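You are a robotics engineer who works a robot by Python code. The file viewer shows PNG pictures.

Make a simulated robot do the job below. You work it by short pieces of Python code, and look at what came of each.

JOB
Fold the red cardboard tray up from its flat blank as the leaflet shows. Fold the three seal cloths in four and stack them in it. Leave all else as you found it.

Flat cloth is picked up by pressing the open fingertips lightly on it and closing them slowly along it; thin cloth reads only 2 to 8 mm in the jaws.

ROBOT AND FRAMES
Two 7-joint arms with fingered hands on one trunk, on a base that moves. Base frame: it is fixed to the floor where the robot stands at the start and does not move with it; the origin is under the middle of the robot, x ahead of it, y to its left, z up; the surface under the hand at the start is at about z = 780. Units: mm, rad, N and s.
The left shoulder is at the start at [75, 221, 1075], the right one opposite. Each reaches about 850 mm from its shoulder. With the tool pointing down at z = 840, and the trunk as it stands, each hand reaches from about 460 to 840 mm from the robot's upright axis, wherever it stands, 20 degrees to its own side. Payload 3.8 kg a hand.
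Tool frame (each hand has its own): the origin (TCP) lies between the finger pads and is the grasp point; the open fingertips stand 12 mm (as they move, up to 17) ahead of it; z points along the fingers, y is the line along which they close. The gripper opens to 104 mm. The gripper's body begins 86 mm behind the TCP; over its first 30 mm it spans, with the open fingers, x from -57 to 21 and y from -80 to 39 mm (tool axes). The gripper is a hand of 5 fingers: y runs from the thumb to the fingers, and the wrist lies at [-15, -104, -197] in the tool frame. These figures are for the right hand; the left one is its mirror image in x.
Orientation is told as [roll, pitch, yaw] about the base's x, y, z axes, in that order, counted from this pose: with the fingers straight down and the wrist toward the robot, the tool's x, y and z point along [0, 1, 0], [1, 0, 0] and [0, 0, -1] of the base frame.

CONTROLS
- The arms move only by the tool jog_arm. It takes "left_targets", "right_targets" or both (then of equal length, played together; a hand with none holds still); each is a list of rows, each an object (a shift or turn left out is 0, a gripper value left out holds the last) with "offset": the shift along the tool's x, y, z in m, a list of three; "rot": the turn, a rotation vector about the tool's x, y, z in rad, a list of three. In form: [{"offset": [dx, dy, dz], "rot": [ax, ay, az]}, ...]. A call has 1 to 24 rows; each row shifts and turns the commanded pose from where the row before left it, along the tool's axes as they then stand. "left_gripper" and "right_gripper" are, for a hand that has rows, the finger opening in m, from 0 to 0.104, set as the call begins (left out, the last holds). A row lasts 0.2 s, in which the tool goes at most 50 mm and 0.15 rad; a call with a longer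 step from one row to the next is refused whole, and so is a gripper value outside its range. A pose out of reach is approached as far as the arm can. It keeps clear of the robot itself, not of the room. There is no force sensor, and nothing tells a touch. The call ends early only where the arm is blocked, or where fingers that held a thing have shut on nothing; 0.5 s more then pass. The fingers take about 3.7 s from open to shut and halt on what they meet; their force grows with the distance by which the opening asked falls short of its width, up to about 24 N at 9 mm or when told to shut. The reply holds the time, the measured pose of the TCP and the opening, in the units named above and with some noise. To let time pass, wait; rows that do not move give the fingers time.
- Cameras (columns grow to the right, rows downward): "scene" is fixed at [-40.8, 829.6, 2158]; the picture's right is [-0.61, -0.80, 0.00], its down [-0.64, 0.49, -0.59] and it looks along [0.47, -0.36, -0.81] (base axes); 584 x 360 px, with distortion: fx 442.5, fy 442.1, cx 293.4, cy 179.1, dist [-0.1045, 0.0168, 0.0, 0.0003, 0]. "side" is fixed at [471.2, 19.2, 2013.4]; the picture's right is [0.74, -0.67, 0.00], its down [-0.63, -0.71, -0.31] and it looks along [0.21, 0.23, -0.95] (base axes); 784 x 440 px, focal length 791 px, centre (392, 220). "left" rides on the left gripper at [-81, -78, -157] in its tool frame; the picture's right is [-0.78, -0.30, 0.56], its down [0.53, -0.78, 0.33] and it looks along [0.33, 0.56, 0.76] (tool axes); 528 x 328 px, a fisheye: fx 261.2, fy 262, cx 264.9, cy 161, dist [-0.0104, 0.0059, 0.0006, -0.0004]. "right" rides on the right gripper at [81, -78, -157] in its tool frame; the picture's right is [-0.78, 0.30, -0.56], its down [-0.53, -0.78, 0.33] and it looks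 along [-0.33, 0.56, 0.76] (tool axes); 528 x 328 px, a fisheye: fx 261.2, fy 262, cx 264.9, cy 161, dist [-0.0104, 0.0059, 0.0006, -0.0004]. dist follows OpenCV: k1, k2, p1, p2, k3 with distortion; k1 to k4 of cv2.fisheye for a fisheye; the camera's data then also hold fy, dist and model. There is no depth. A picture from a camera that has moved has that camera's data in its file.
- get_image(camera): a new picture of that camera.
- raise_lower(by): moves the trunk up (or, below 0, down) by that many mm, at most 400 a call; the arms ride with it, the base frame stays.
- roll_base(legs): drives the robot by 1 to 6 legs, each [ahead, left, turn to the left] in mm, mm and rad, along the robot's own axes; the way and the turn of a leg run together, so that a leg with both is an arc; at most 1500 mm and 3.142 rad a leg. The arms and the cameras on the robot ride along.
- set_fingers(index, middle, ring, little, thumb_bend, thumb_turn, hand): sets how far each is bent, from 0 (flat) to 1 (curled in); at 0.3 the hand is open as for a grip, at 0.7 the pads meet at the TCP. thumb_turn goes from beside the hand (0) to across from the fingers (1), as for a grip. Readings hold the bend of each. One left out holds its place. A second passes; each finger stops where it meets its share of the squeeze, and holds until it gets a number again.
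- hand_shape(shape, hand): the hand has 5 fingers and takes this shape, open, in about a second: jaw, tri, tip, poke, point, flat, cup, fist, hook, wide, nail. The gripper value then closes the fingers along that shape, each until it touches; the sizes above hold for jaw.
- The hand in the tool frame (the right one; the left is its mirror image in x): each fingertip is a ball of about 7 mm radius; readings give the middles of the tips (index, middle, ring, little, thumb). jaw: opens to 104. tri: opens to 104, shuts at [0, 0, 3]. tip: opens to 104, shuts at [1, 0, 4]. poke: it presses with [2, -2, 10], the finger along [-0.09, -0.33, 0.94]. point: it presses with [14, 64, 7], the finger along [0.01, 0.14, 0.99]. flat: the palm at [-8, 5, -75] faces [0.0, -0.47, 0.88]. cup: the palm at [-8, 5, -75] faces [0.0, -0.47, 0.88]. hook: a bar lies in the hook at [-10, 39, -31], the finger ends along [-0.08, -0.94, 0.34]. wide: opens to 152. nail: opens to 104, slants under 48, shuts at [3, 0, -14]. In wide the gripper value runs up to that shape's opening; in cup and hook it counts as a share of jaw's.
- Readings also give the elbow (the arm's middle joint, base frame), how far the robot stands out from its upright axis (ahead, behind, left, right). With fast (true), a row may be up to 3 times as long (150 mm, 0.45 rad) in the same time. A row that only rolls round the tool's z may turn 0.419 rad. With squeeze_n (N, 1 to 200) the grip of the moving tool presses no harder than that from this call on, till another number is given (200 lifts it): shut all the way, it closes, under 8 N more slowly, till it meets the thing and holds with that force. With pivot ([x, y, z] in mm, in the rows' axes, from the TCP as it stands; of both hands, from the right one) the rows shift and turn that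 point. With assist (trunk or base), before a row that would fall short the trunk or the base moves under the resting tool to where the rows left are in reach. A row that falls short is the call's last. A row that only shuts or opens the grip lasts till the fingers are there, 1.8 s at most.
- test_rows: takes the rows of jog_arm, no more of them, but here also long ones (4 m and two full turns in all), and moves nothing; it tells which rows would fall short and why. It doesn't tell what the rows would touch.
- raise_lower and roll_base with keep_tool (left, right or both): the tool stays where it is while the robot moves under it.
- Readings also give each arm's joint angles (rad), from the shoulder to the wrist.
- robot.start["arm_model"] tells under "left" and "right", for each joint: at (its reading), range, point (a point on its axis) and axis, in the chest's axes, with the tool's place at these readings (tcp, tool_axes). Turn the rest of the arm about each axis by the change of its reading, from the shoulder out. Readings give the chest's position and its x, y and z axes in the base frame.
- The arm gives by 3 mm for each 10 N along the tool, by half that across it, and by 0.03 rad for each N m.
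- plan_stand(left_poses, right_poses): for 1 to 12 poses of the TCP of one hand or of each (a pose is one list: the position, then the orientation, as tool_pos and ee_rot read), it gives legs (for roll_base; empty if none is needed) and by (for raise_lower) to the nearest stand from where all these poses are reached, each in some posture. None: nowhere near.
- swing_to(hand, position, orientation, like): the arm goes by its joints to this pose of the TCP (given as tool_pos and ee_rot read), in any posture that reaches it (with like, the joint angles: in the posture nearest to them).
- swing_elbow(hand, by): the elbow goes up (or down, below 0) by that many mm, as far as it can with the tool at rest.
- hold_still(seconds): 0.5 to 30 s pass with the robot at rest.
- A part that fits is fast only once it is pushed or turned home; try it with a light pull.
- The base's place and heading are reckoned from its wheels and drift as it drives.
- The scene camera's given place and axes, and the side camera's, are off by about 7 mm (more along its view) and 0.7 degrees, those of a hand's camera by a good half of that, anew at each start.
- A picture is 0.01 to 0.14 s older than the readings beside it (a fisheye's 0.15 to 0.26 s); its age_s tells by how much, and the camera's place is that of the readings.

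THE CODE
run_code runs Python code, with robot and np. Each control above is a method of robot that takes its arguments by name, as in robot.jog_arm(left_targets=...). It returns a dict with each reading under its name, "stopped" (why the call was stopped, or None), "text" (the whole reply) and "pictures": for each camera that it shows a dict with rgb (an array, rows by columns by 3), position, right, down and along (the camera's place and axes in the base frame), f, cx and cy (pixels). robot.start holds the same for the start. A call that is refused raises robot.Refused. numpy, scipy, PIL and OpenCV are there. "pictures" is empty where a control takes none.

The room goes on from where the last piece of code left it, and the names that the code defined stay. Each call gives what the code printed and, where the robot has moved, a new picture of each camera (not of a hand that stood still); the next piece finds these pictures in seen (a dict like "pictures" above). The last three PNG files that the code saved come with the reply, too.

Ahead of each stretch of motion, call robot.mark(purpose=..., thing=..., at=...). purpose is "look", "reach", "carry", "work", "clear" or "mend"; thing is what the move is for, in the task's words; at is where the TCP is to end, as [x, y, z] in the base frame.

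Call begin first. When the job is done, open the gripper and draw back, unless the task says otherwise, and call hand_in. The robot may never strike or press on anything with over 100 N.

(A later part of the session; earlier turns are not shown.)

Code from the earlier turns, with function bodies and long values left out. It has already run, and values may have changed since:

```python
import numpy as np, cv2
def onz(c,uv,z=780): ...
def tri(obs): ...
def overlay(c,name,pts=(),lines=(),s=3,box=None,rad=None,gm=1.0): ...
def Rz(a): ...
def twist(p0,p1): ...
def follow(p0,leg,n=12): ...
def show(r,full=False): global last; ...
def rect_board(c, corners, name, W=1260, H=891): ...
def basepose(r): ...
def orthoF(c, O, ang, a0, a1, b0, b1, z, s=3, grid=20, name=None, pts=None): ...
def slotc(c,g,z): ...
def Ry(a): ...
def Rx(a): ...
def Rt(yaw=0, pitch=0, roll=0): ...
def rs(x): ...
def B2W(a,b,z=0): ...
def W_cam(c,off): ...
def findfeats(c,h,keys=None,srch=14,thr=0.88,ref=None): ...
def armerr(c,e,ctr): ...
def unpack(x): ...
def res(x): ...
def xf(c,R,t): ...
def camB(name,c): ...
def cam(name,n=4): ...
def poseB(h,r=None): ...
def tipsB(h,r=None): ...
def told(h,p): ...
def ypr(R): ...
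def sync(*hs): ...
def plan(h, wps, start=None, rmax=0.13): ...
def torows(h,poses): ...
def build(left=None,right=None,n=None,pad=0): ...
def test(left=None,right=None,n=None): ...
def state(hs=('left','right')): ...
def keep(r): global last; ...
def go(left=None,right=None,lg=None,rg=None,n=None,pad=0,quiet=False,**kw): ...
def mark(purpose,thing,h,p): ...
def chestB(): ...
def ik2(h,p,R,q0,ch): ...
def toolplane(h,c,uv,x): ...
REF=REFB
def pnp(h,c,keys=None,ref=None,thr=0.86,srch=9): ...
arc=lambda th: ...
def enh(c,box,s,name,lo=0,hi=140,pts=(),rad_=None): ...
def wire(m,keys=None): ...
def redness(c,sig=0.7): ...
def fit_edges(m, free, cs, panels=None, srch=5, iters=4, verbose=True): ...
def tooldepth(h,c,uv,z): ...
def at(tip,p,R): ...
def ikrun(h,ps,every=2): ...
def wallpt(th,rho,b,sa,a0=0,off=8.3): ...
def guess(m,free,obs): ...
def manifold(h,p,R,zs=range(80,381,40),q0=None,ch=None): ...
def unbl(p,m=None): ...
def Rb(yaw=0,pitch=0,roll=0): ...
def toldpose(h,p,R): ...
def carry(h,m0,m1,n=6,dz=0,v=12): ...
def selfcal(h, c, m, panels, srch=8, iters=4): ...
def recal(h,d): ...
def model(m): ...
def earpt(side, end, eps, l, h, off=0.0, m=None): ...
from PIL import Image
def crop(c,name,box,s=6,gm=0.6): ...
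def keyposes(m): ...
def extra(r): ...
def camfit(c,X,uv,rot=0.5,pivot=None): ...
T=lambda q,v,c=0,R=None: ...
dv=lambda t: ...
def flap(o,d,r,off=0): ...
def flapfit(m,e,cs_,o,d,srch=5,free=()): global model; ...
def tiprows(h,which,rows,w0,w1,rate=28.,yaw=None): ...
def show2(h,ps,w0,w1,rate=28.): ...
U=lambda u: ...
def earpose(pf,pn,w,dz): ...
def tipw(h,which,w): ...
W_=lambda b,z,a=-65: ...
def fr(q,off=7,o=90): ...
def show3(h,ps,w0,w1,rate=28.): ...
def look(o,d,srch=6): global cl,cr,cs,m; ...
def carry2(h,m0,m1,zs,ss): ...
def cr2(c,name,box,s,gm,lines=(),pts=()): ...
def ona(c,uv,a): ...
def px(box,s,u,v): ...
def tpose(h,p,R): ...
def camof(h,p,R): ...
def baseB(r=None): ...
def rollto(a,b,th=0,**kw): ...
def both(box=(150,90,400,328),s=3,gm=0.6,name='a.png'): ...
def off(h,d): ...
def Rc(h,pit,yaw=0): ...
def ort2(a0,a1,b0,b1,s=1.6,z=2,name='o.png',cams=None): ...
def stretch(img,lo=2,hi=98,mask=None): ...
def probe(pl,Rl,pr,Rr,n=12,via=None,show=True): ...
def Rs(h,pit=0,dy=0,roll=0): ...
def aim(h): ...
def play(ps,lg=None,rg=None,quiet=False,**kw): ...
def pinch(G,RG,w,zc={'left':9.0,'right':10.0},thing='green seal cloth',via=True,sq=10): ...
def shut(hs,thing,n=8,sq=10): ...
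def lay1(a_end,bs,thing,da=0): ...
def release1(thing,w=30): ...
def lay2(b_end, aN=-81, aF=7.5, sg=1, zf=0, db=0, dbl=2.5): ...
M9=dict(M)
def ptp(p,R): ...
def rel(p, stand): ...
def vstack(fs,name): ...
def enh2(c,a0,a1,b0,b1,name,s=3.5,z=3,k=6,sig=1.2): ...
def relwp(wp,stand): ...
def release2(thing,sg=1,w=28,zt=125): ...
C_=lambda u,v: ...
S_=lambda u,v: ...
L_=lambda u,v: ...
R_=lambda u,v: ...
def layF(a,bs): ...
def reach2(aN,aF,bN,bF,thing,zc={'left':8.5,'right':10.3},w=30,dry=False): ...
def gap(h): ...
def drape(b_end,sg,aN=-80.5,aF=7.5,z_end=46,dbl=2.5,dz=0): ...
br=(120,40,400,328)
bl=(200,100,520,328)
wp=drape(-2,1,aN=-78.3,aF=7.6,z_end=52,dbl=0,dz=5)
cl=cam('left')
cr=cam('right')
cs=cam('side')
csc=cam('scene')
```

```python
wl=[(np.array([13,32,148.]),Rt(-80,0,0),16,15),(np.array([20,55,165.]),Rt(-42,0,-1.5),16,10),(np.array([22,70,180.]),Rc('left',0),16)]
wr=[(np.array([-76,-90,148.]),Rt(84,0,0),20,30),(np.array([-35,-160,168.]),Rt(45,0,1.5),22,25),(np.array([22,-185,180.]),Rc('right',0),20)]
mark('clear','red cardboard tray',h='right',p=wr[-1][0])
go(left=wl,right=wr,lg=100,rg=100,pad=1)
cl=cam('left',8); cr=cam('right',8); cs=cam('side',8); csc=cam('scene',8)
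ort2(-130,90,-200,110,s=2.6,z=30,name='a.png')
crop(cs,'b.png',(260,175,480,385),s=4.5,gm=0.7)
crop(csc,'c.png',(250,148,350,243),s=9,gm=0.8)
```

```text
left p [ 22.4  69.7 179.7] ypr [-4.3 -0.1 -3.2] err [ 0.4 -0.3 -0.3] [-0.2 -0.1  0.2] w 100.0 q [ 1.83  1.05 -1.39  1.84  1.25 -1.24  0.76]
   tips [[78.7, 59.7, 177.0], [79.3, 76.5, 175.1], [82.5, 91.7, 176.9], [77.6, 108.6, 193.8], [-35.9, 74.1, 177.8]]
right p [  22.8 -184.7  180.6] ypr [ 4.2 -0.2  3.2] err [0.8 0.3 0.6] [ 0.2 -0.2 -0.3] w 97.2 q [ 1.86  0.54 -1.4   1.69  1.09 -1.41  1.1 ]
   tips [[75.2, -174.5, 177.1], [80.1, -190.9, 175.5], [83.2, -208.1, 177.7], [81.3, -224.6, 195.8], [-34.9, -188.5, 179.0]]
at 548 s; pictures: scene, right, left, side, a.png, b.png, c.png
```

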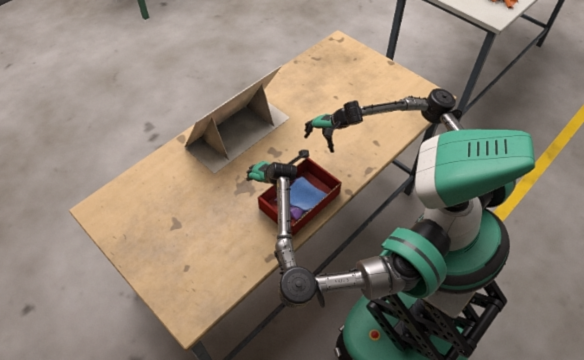

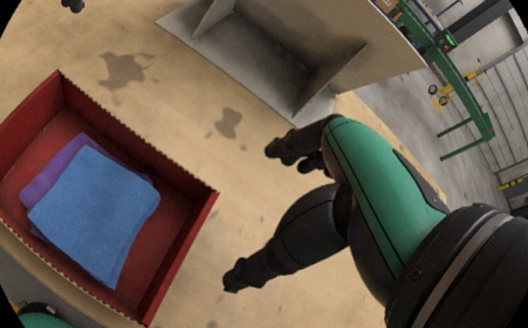

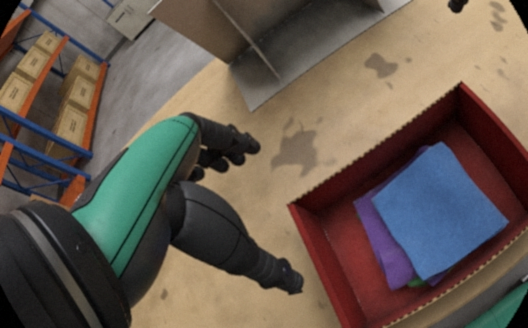

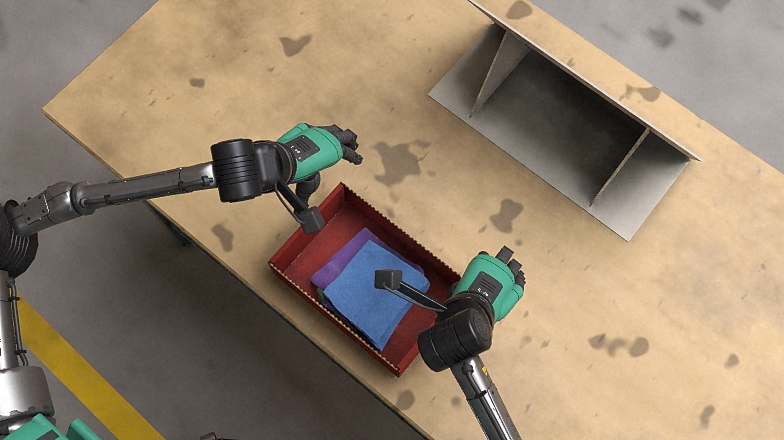

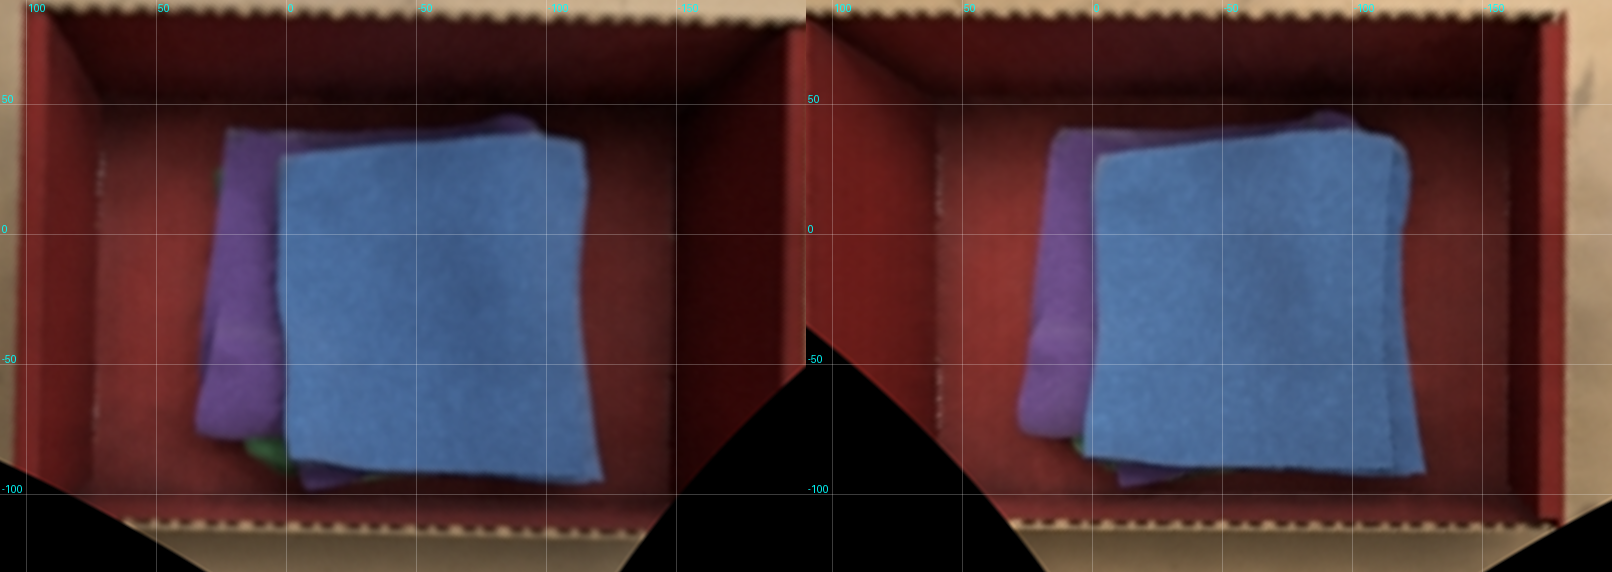

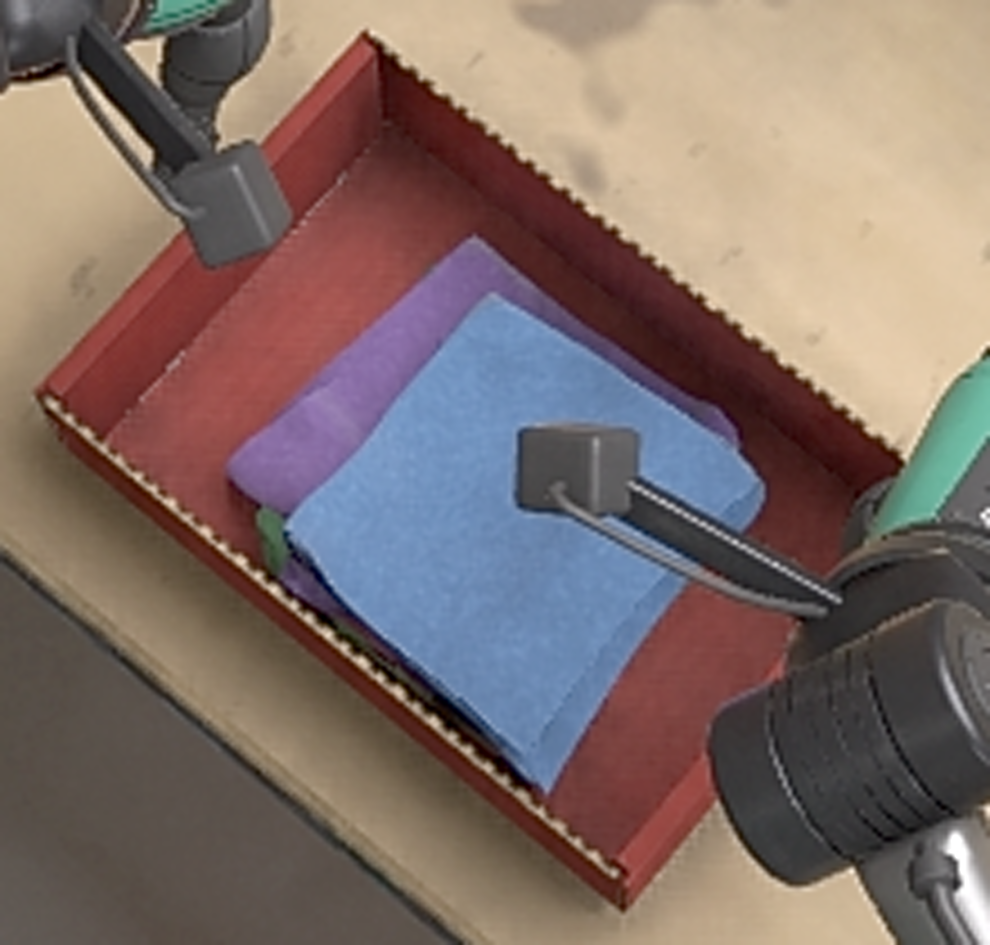

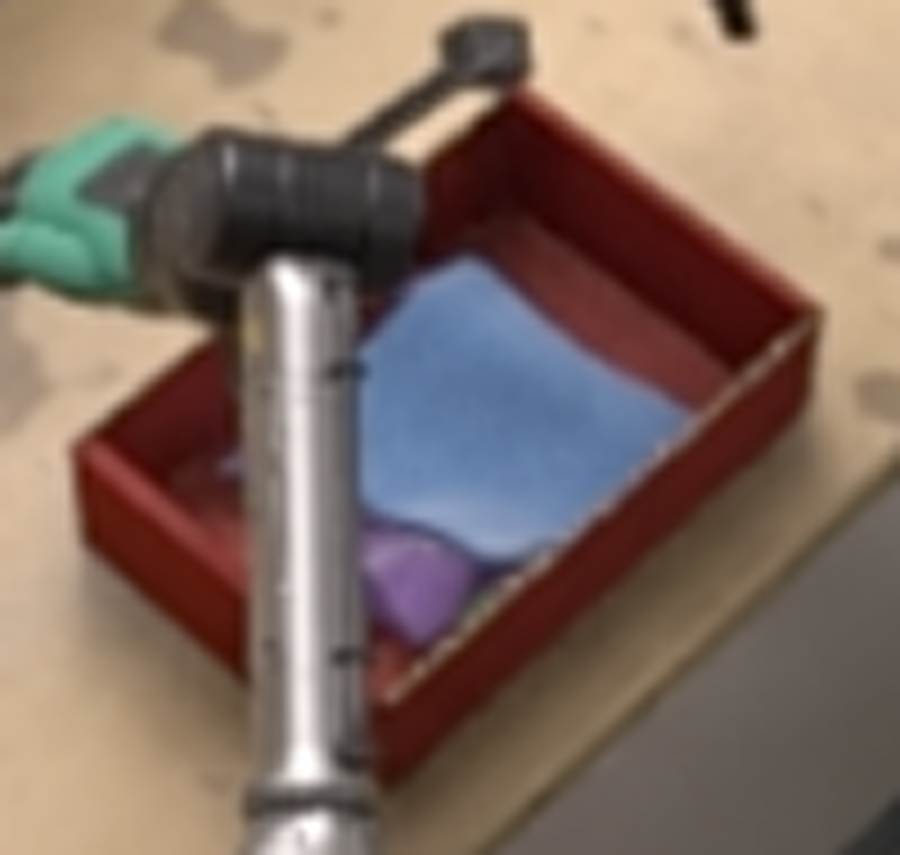

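```python
wl=[(np.array([-60,150,270.]),Rc('left',0),20)]; wr=[(np.array([-60,-330,270.]),Rc('right',0),22)]
mark('clear','red cardboard tray',h='right',p=wr[-1][0])
go(left=wl,right=wr,pad=1)
cl=cam('left',8); cr=cam('right',8); cs=cam('side',8); csc=cam('scene',8)
print('stand corners',onz(cs,(428.5,94.5),3),onz(cs,(628,240.5),3),'ref',REF['standNL'],REF['standNR'])
overlay(cs,'a.png',lines=wire(M9)[:2],s=4,gm=0.7,box=(250,170,490,400))
crop(csc,'b.png',(170,50,370,250),s=5,gm=0.8)
ims=[cr2(cl,None,(310,40,528,280),4,0.65),cr2(cr,None,(0,40,218,280),4,0.65)]
im=Image.new('RGB',(1744,960)); im.paste(ims[0],(0,0)); im.paste(ims[1],(872,0)); im.save('c.png')
```

```text
left p [-59.4 149.9 269.6] ypr [-4.4 -0.1 -2.8] err [ 0.6 -0.1 -0.4] [ 0.2 -0.1  0.1] w 100.0 q [ 1.95  1.35 -1.23  1.99  1.49 -1.43  0.58]
   tips [[-3.1, 139.8, 266.9], [-2.4, 156.6, 265.1], [0.8, 171.7, 267.0], [-4.1, 188.6, 284.0], [-117.6, 154.5, 267.7]]
right p [ -58.5 -329.7  270.3] ypr [ 4.4 -0.3  3.1] err [1.5 0.3 0.3] [ 0.1 -0.3 -0.1] w 97.2 q [ 1.98  1.03 -1.24  2.02  1.38 -1.53  0.92]
   tips [[-6.2, -319.3, 266.8], [-1.2, -335.7, 265.4], [1.9, -352.8, 267.5], [0.1, -369.3, 285.7], [-116.2, -333.7, 268.6]]
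stand corners [307.96224801  89.72900484   3.        ] [ 303.92800682 -327.93116723    3.        ] ref [307.16353463  91.93420702   3.        ] [ 302.92861088 -328.32121162    3.        ]
at 550 s; pictures: scene, right, left, side, a.png, b.png, c.png
```

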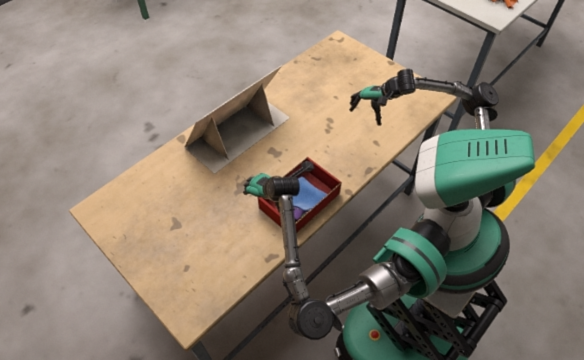

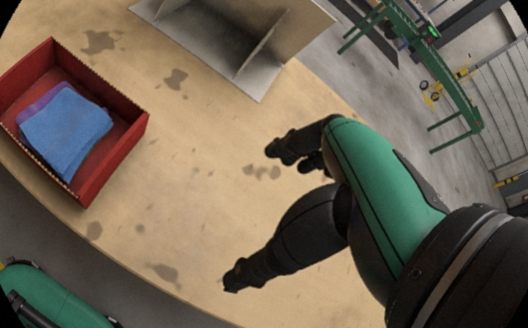

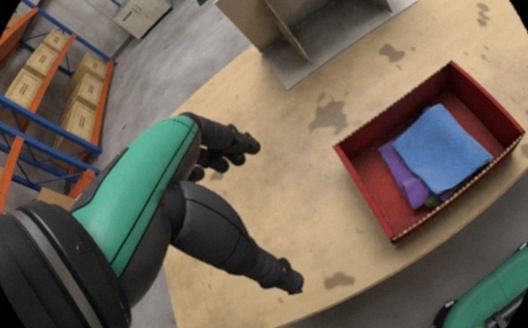

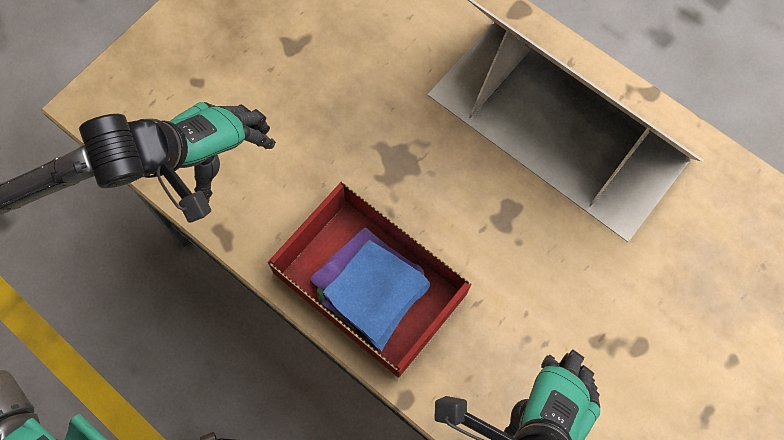

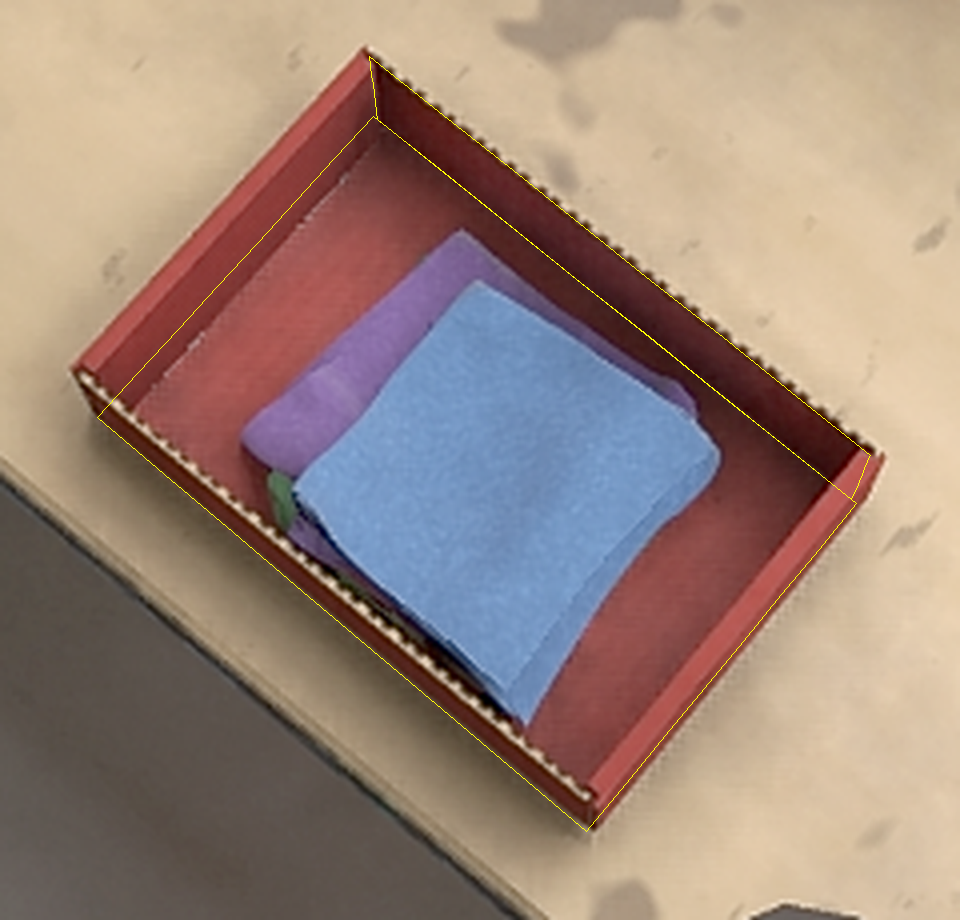

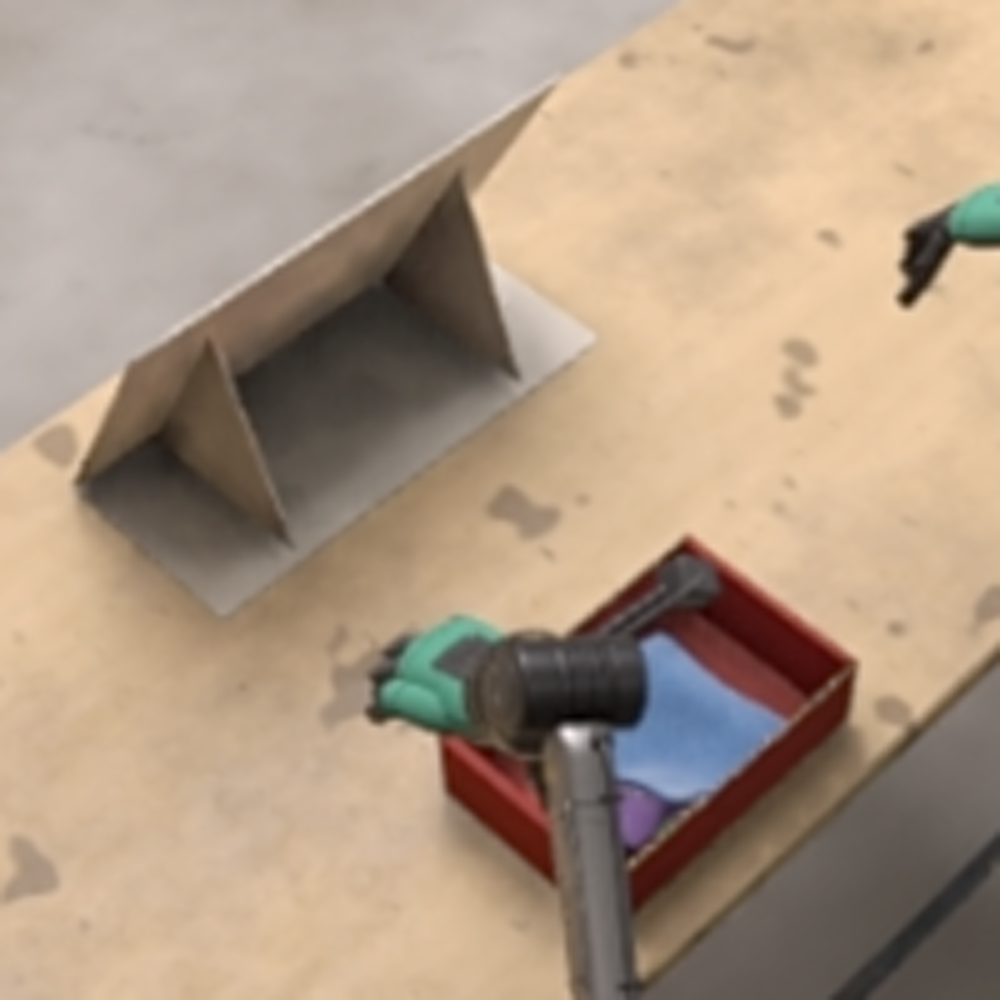

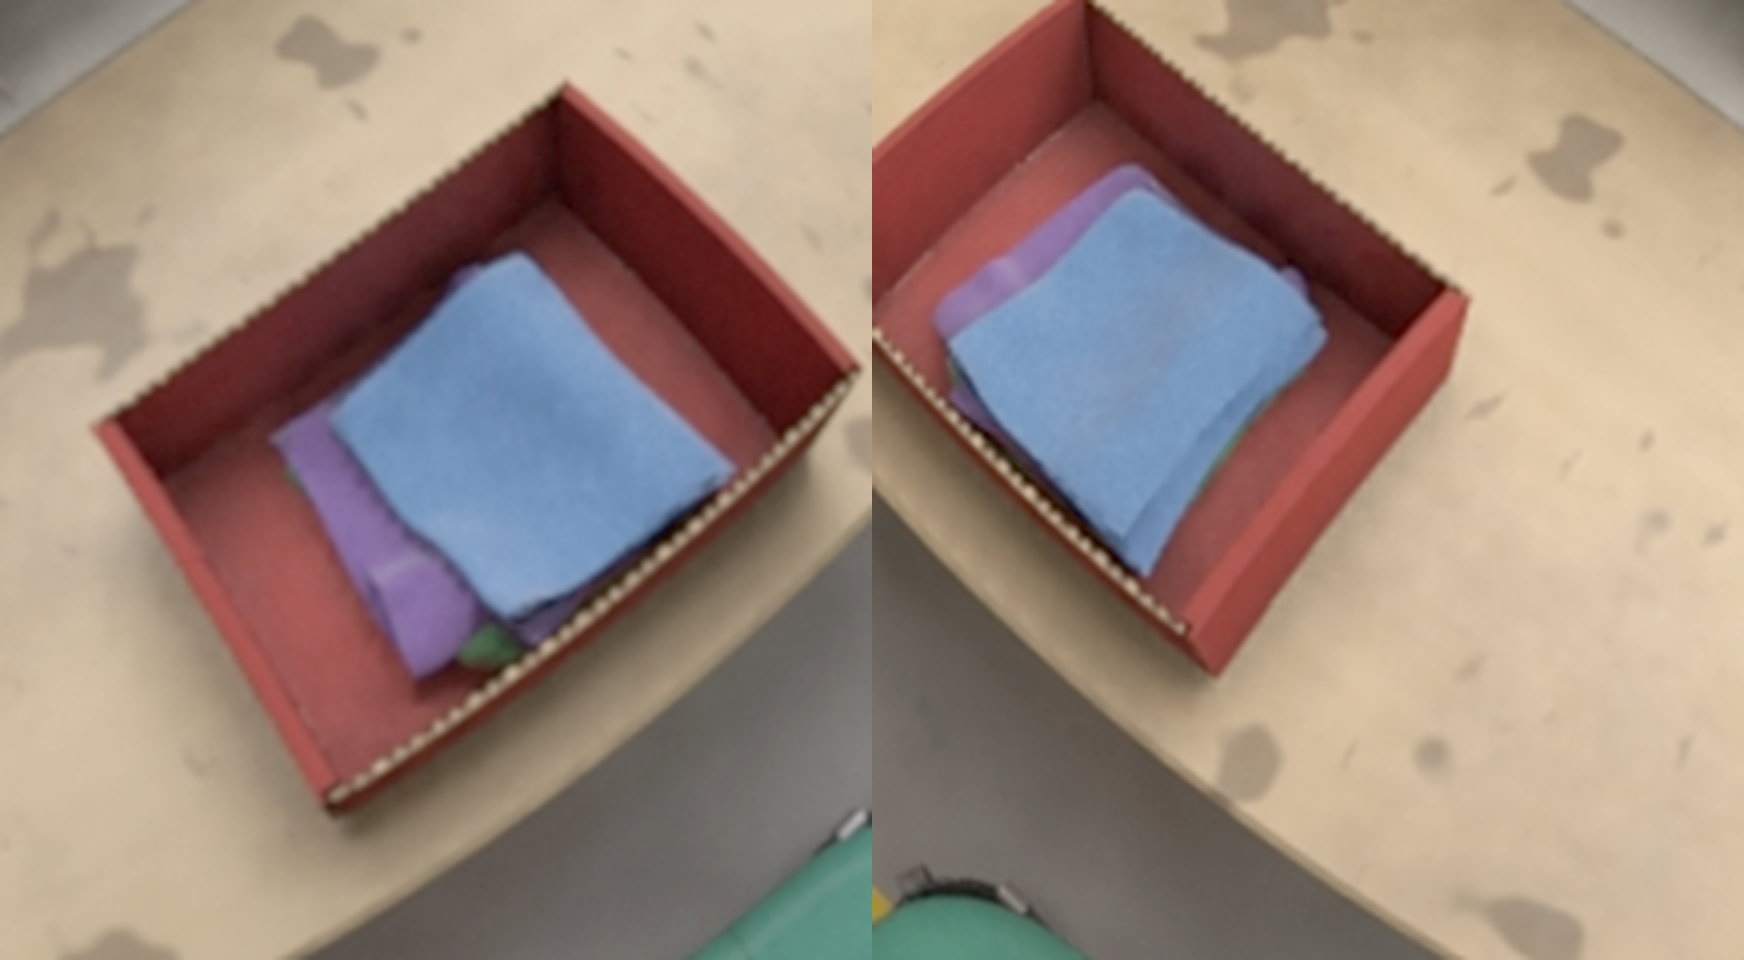

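```python
print(list(robot.start.keys())); print(list(robot.start['pictures'].keys()))
t=robot.start['text']; import re
print([l[:600] for l in t.split('\n') if re.search('leaflet|sheet|fold|tab',l,re.I)][:10])
import glob; print([f for f in glob.glob('*')+glob.glob('/tmp/*') if re.search('leaf|sheet|manual',f,re.I)])
```

```text
['stopped', 'text', 'clock', 'left_tool_pos', 'left_ee_rot', 'left_gripper_width', 'left_shape', 'left_bend', 'left_fingertips', 'left_joint angles', 'left_elbow', 'right_tool_pos', 'right_ee_rot', 'right_gripper_width', 'right_shape', 'right_bend', 'right_fingertips', 'right_joint angles', 'right_elbow', 'trunk travel left (down, up)', 'robot x, y, heading', 'stands out', 'chest position', 'chest axes', 'pictures', 'arm_model']
['scene', 'right', 'left', 'side']
[]
[]
at 550 s; pictures: none, as the robot has not moved
```

```python
import os
print(os.getcwd()); 
for d in ('.','/tmp','..'):
    try:
        fs=sorted(os.listdir(d),key=lambda f:os.path.getmtime(os.path.join(d,f))); print(d,len(fs),fs[:40])
    except Exception as e: print(d,e)
print(t[:1500])
```

```text
/workdir/runs/start0
. 27 ['now.json', 'printed.txt', 'lib.py', 'lib2.py', 'lib3.py', 'lib4.py', 'lib5.py', 'l0.png', 'o1.png', 'o2.png', 'r1.png', 'r.png', 'r0.png', 'l.png', 'o.png', 'sc.png', 'a0.png', 'a1.png', 's.png', 'a.png', 'b.png', 'c.png', '.shown', 'pics', '.new', '.mark', '.link']
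/tmp 5 ['b1.png', 'b2.png', 'e1.png', 'e2.png', '_o.png']
.. 1 ['start0']
clock: 0.0
left_tool_pos: [409.0, 452.3, 985.4]
left_ee_rot: [0.0, 0.005, -0.007]
left_gripper_width: 103.7
left_shape: jaw
left_bend: [0.3, 0.3, 0.3, 0.3, 0.3, 0.97]
left_fingertips: [[-6.0, 57.9, 2.3], [10.9, 58.6, 4.5], [27.4, 60.0, 0.2], [43.5, 57.0, -19.0], [-0.5, -58.6, 1.6]]
left_joint angles: [0.007, 1.08, 0.899, 2.126, 1.297, -1.714, 0.148]
left_elbow: [67.0, 490.0, 957.1]
right_tool_pos: [594.8, 15.2, 899.2]
right_ee_rot: [-0.005, 0.001, -0.007]
right_gripper_width: 103.7
right_shape: jaw
right_bend: [0.3, 0.3, 0.3, 0.3, 0.3, 0.97]
right_fingertips: [[5.7, 57.4, 3.1], [-10.7, 58.8, 3.5], [-28.5, 58.9, 0.0], [-42.9, 56.7, -18.9], [-0.2, -59.3, 1.7]]
right_joint angles: [1.086, -0.035, -0.635, 1.613, 0.096, -1.808, 0.654]
right_elbow: [310.2, -193.9, 903.0]
trunk travel left (down, up): [-161.0, 295.0]
robot x, y, heading: [1.8, -1.4, -0.001]
stands out: [670.0, 320.0, 560.0, 300.0]
chest position: [35.8, 0.0, 1084.3]
chest axes: [[0.9741, -0.0001, -0.2261], [0.0001, 1.0, -0.0001], [0.2261, 0.0001, 0.9741]]
at 550 s; pictures: none, as the robot has not moved
```

```python
fs=sorted(os.listdir('pics'),key=lambda f:os.path.getmtime(os.path.join('pics',f))); print(len(fs),fs[:16])
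print(sorted({re.sub(r'\d+','',f) for f in fs}))
```

```text
5714 ['1831_scene.json', '893_side.png', '738_right.png', '1694_scene.json', '294_right.json', '1630_right.json', '424_side.png', '136_right.png', '1919_left.json', '1172_right.json', '753_left.json', '1554_left.json', '1673_scene.png', '2024_side.png', '2056_left.png', '001_scene.png']
['_left.json', '_left.png', '_right.json', '_right.png', '_scene.json', '_scene.png', '_side.json', '_side.png']
at 550 s; pictures: none, as the robot has not moved
```

Request:
hand_in()

```text
Handed in.
```

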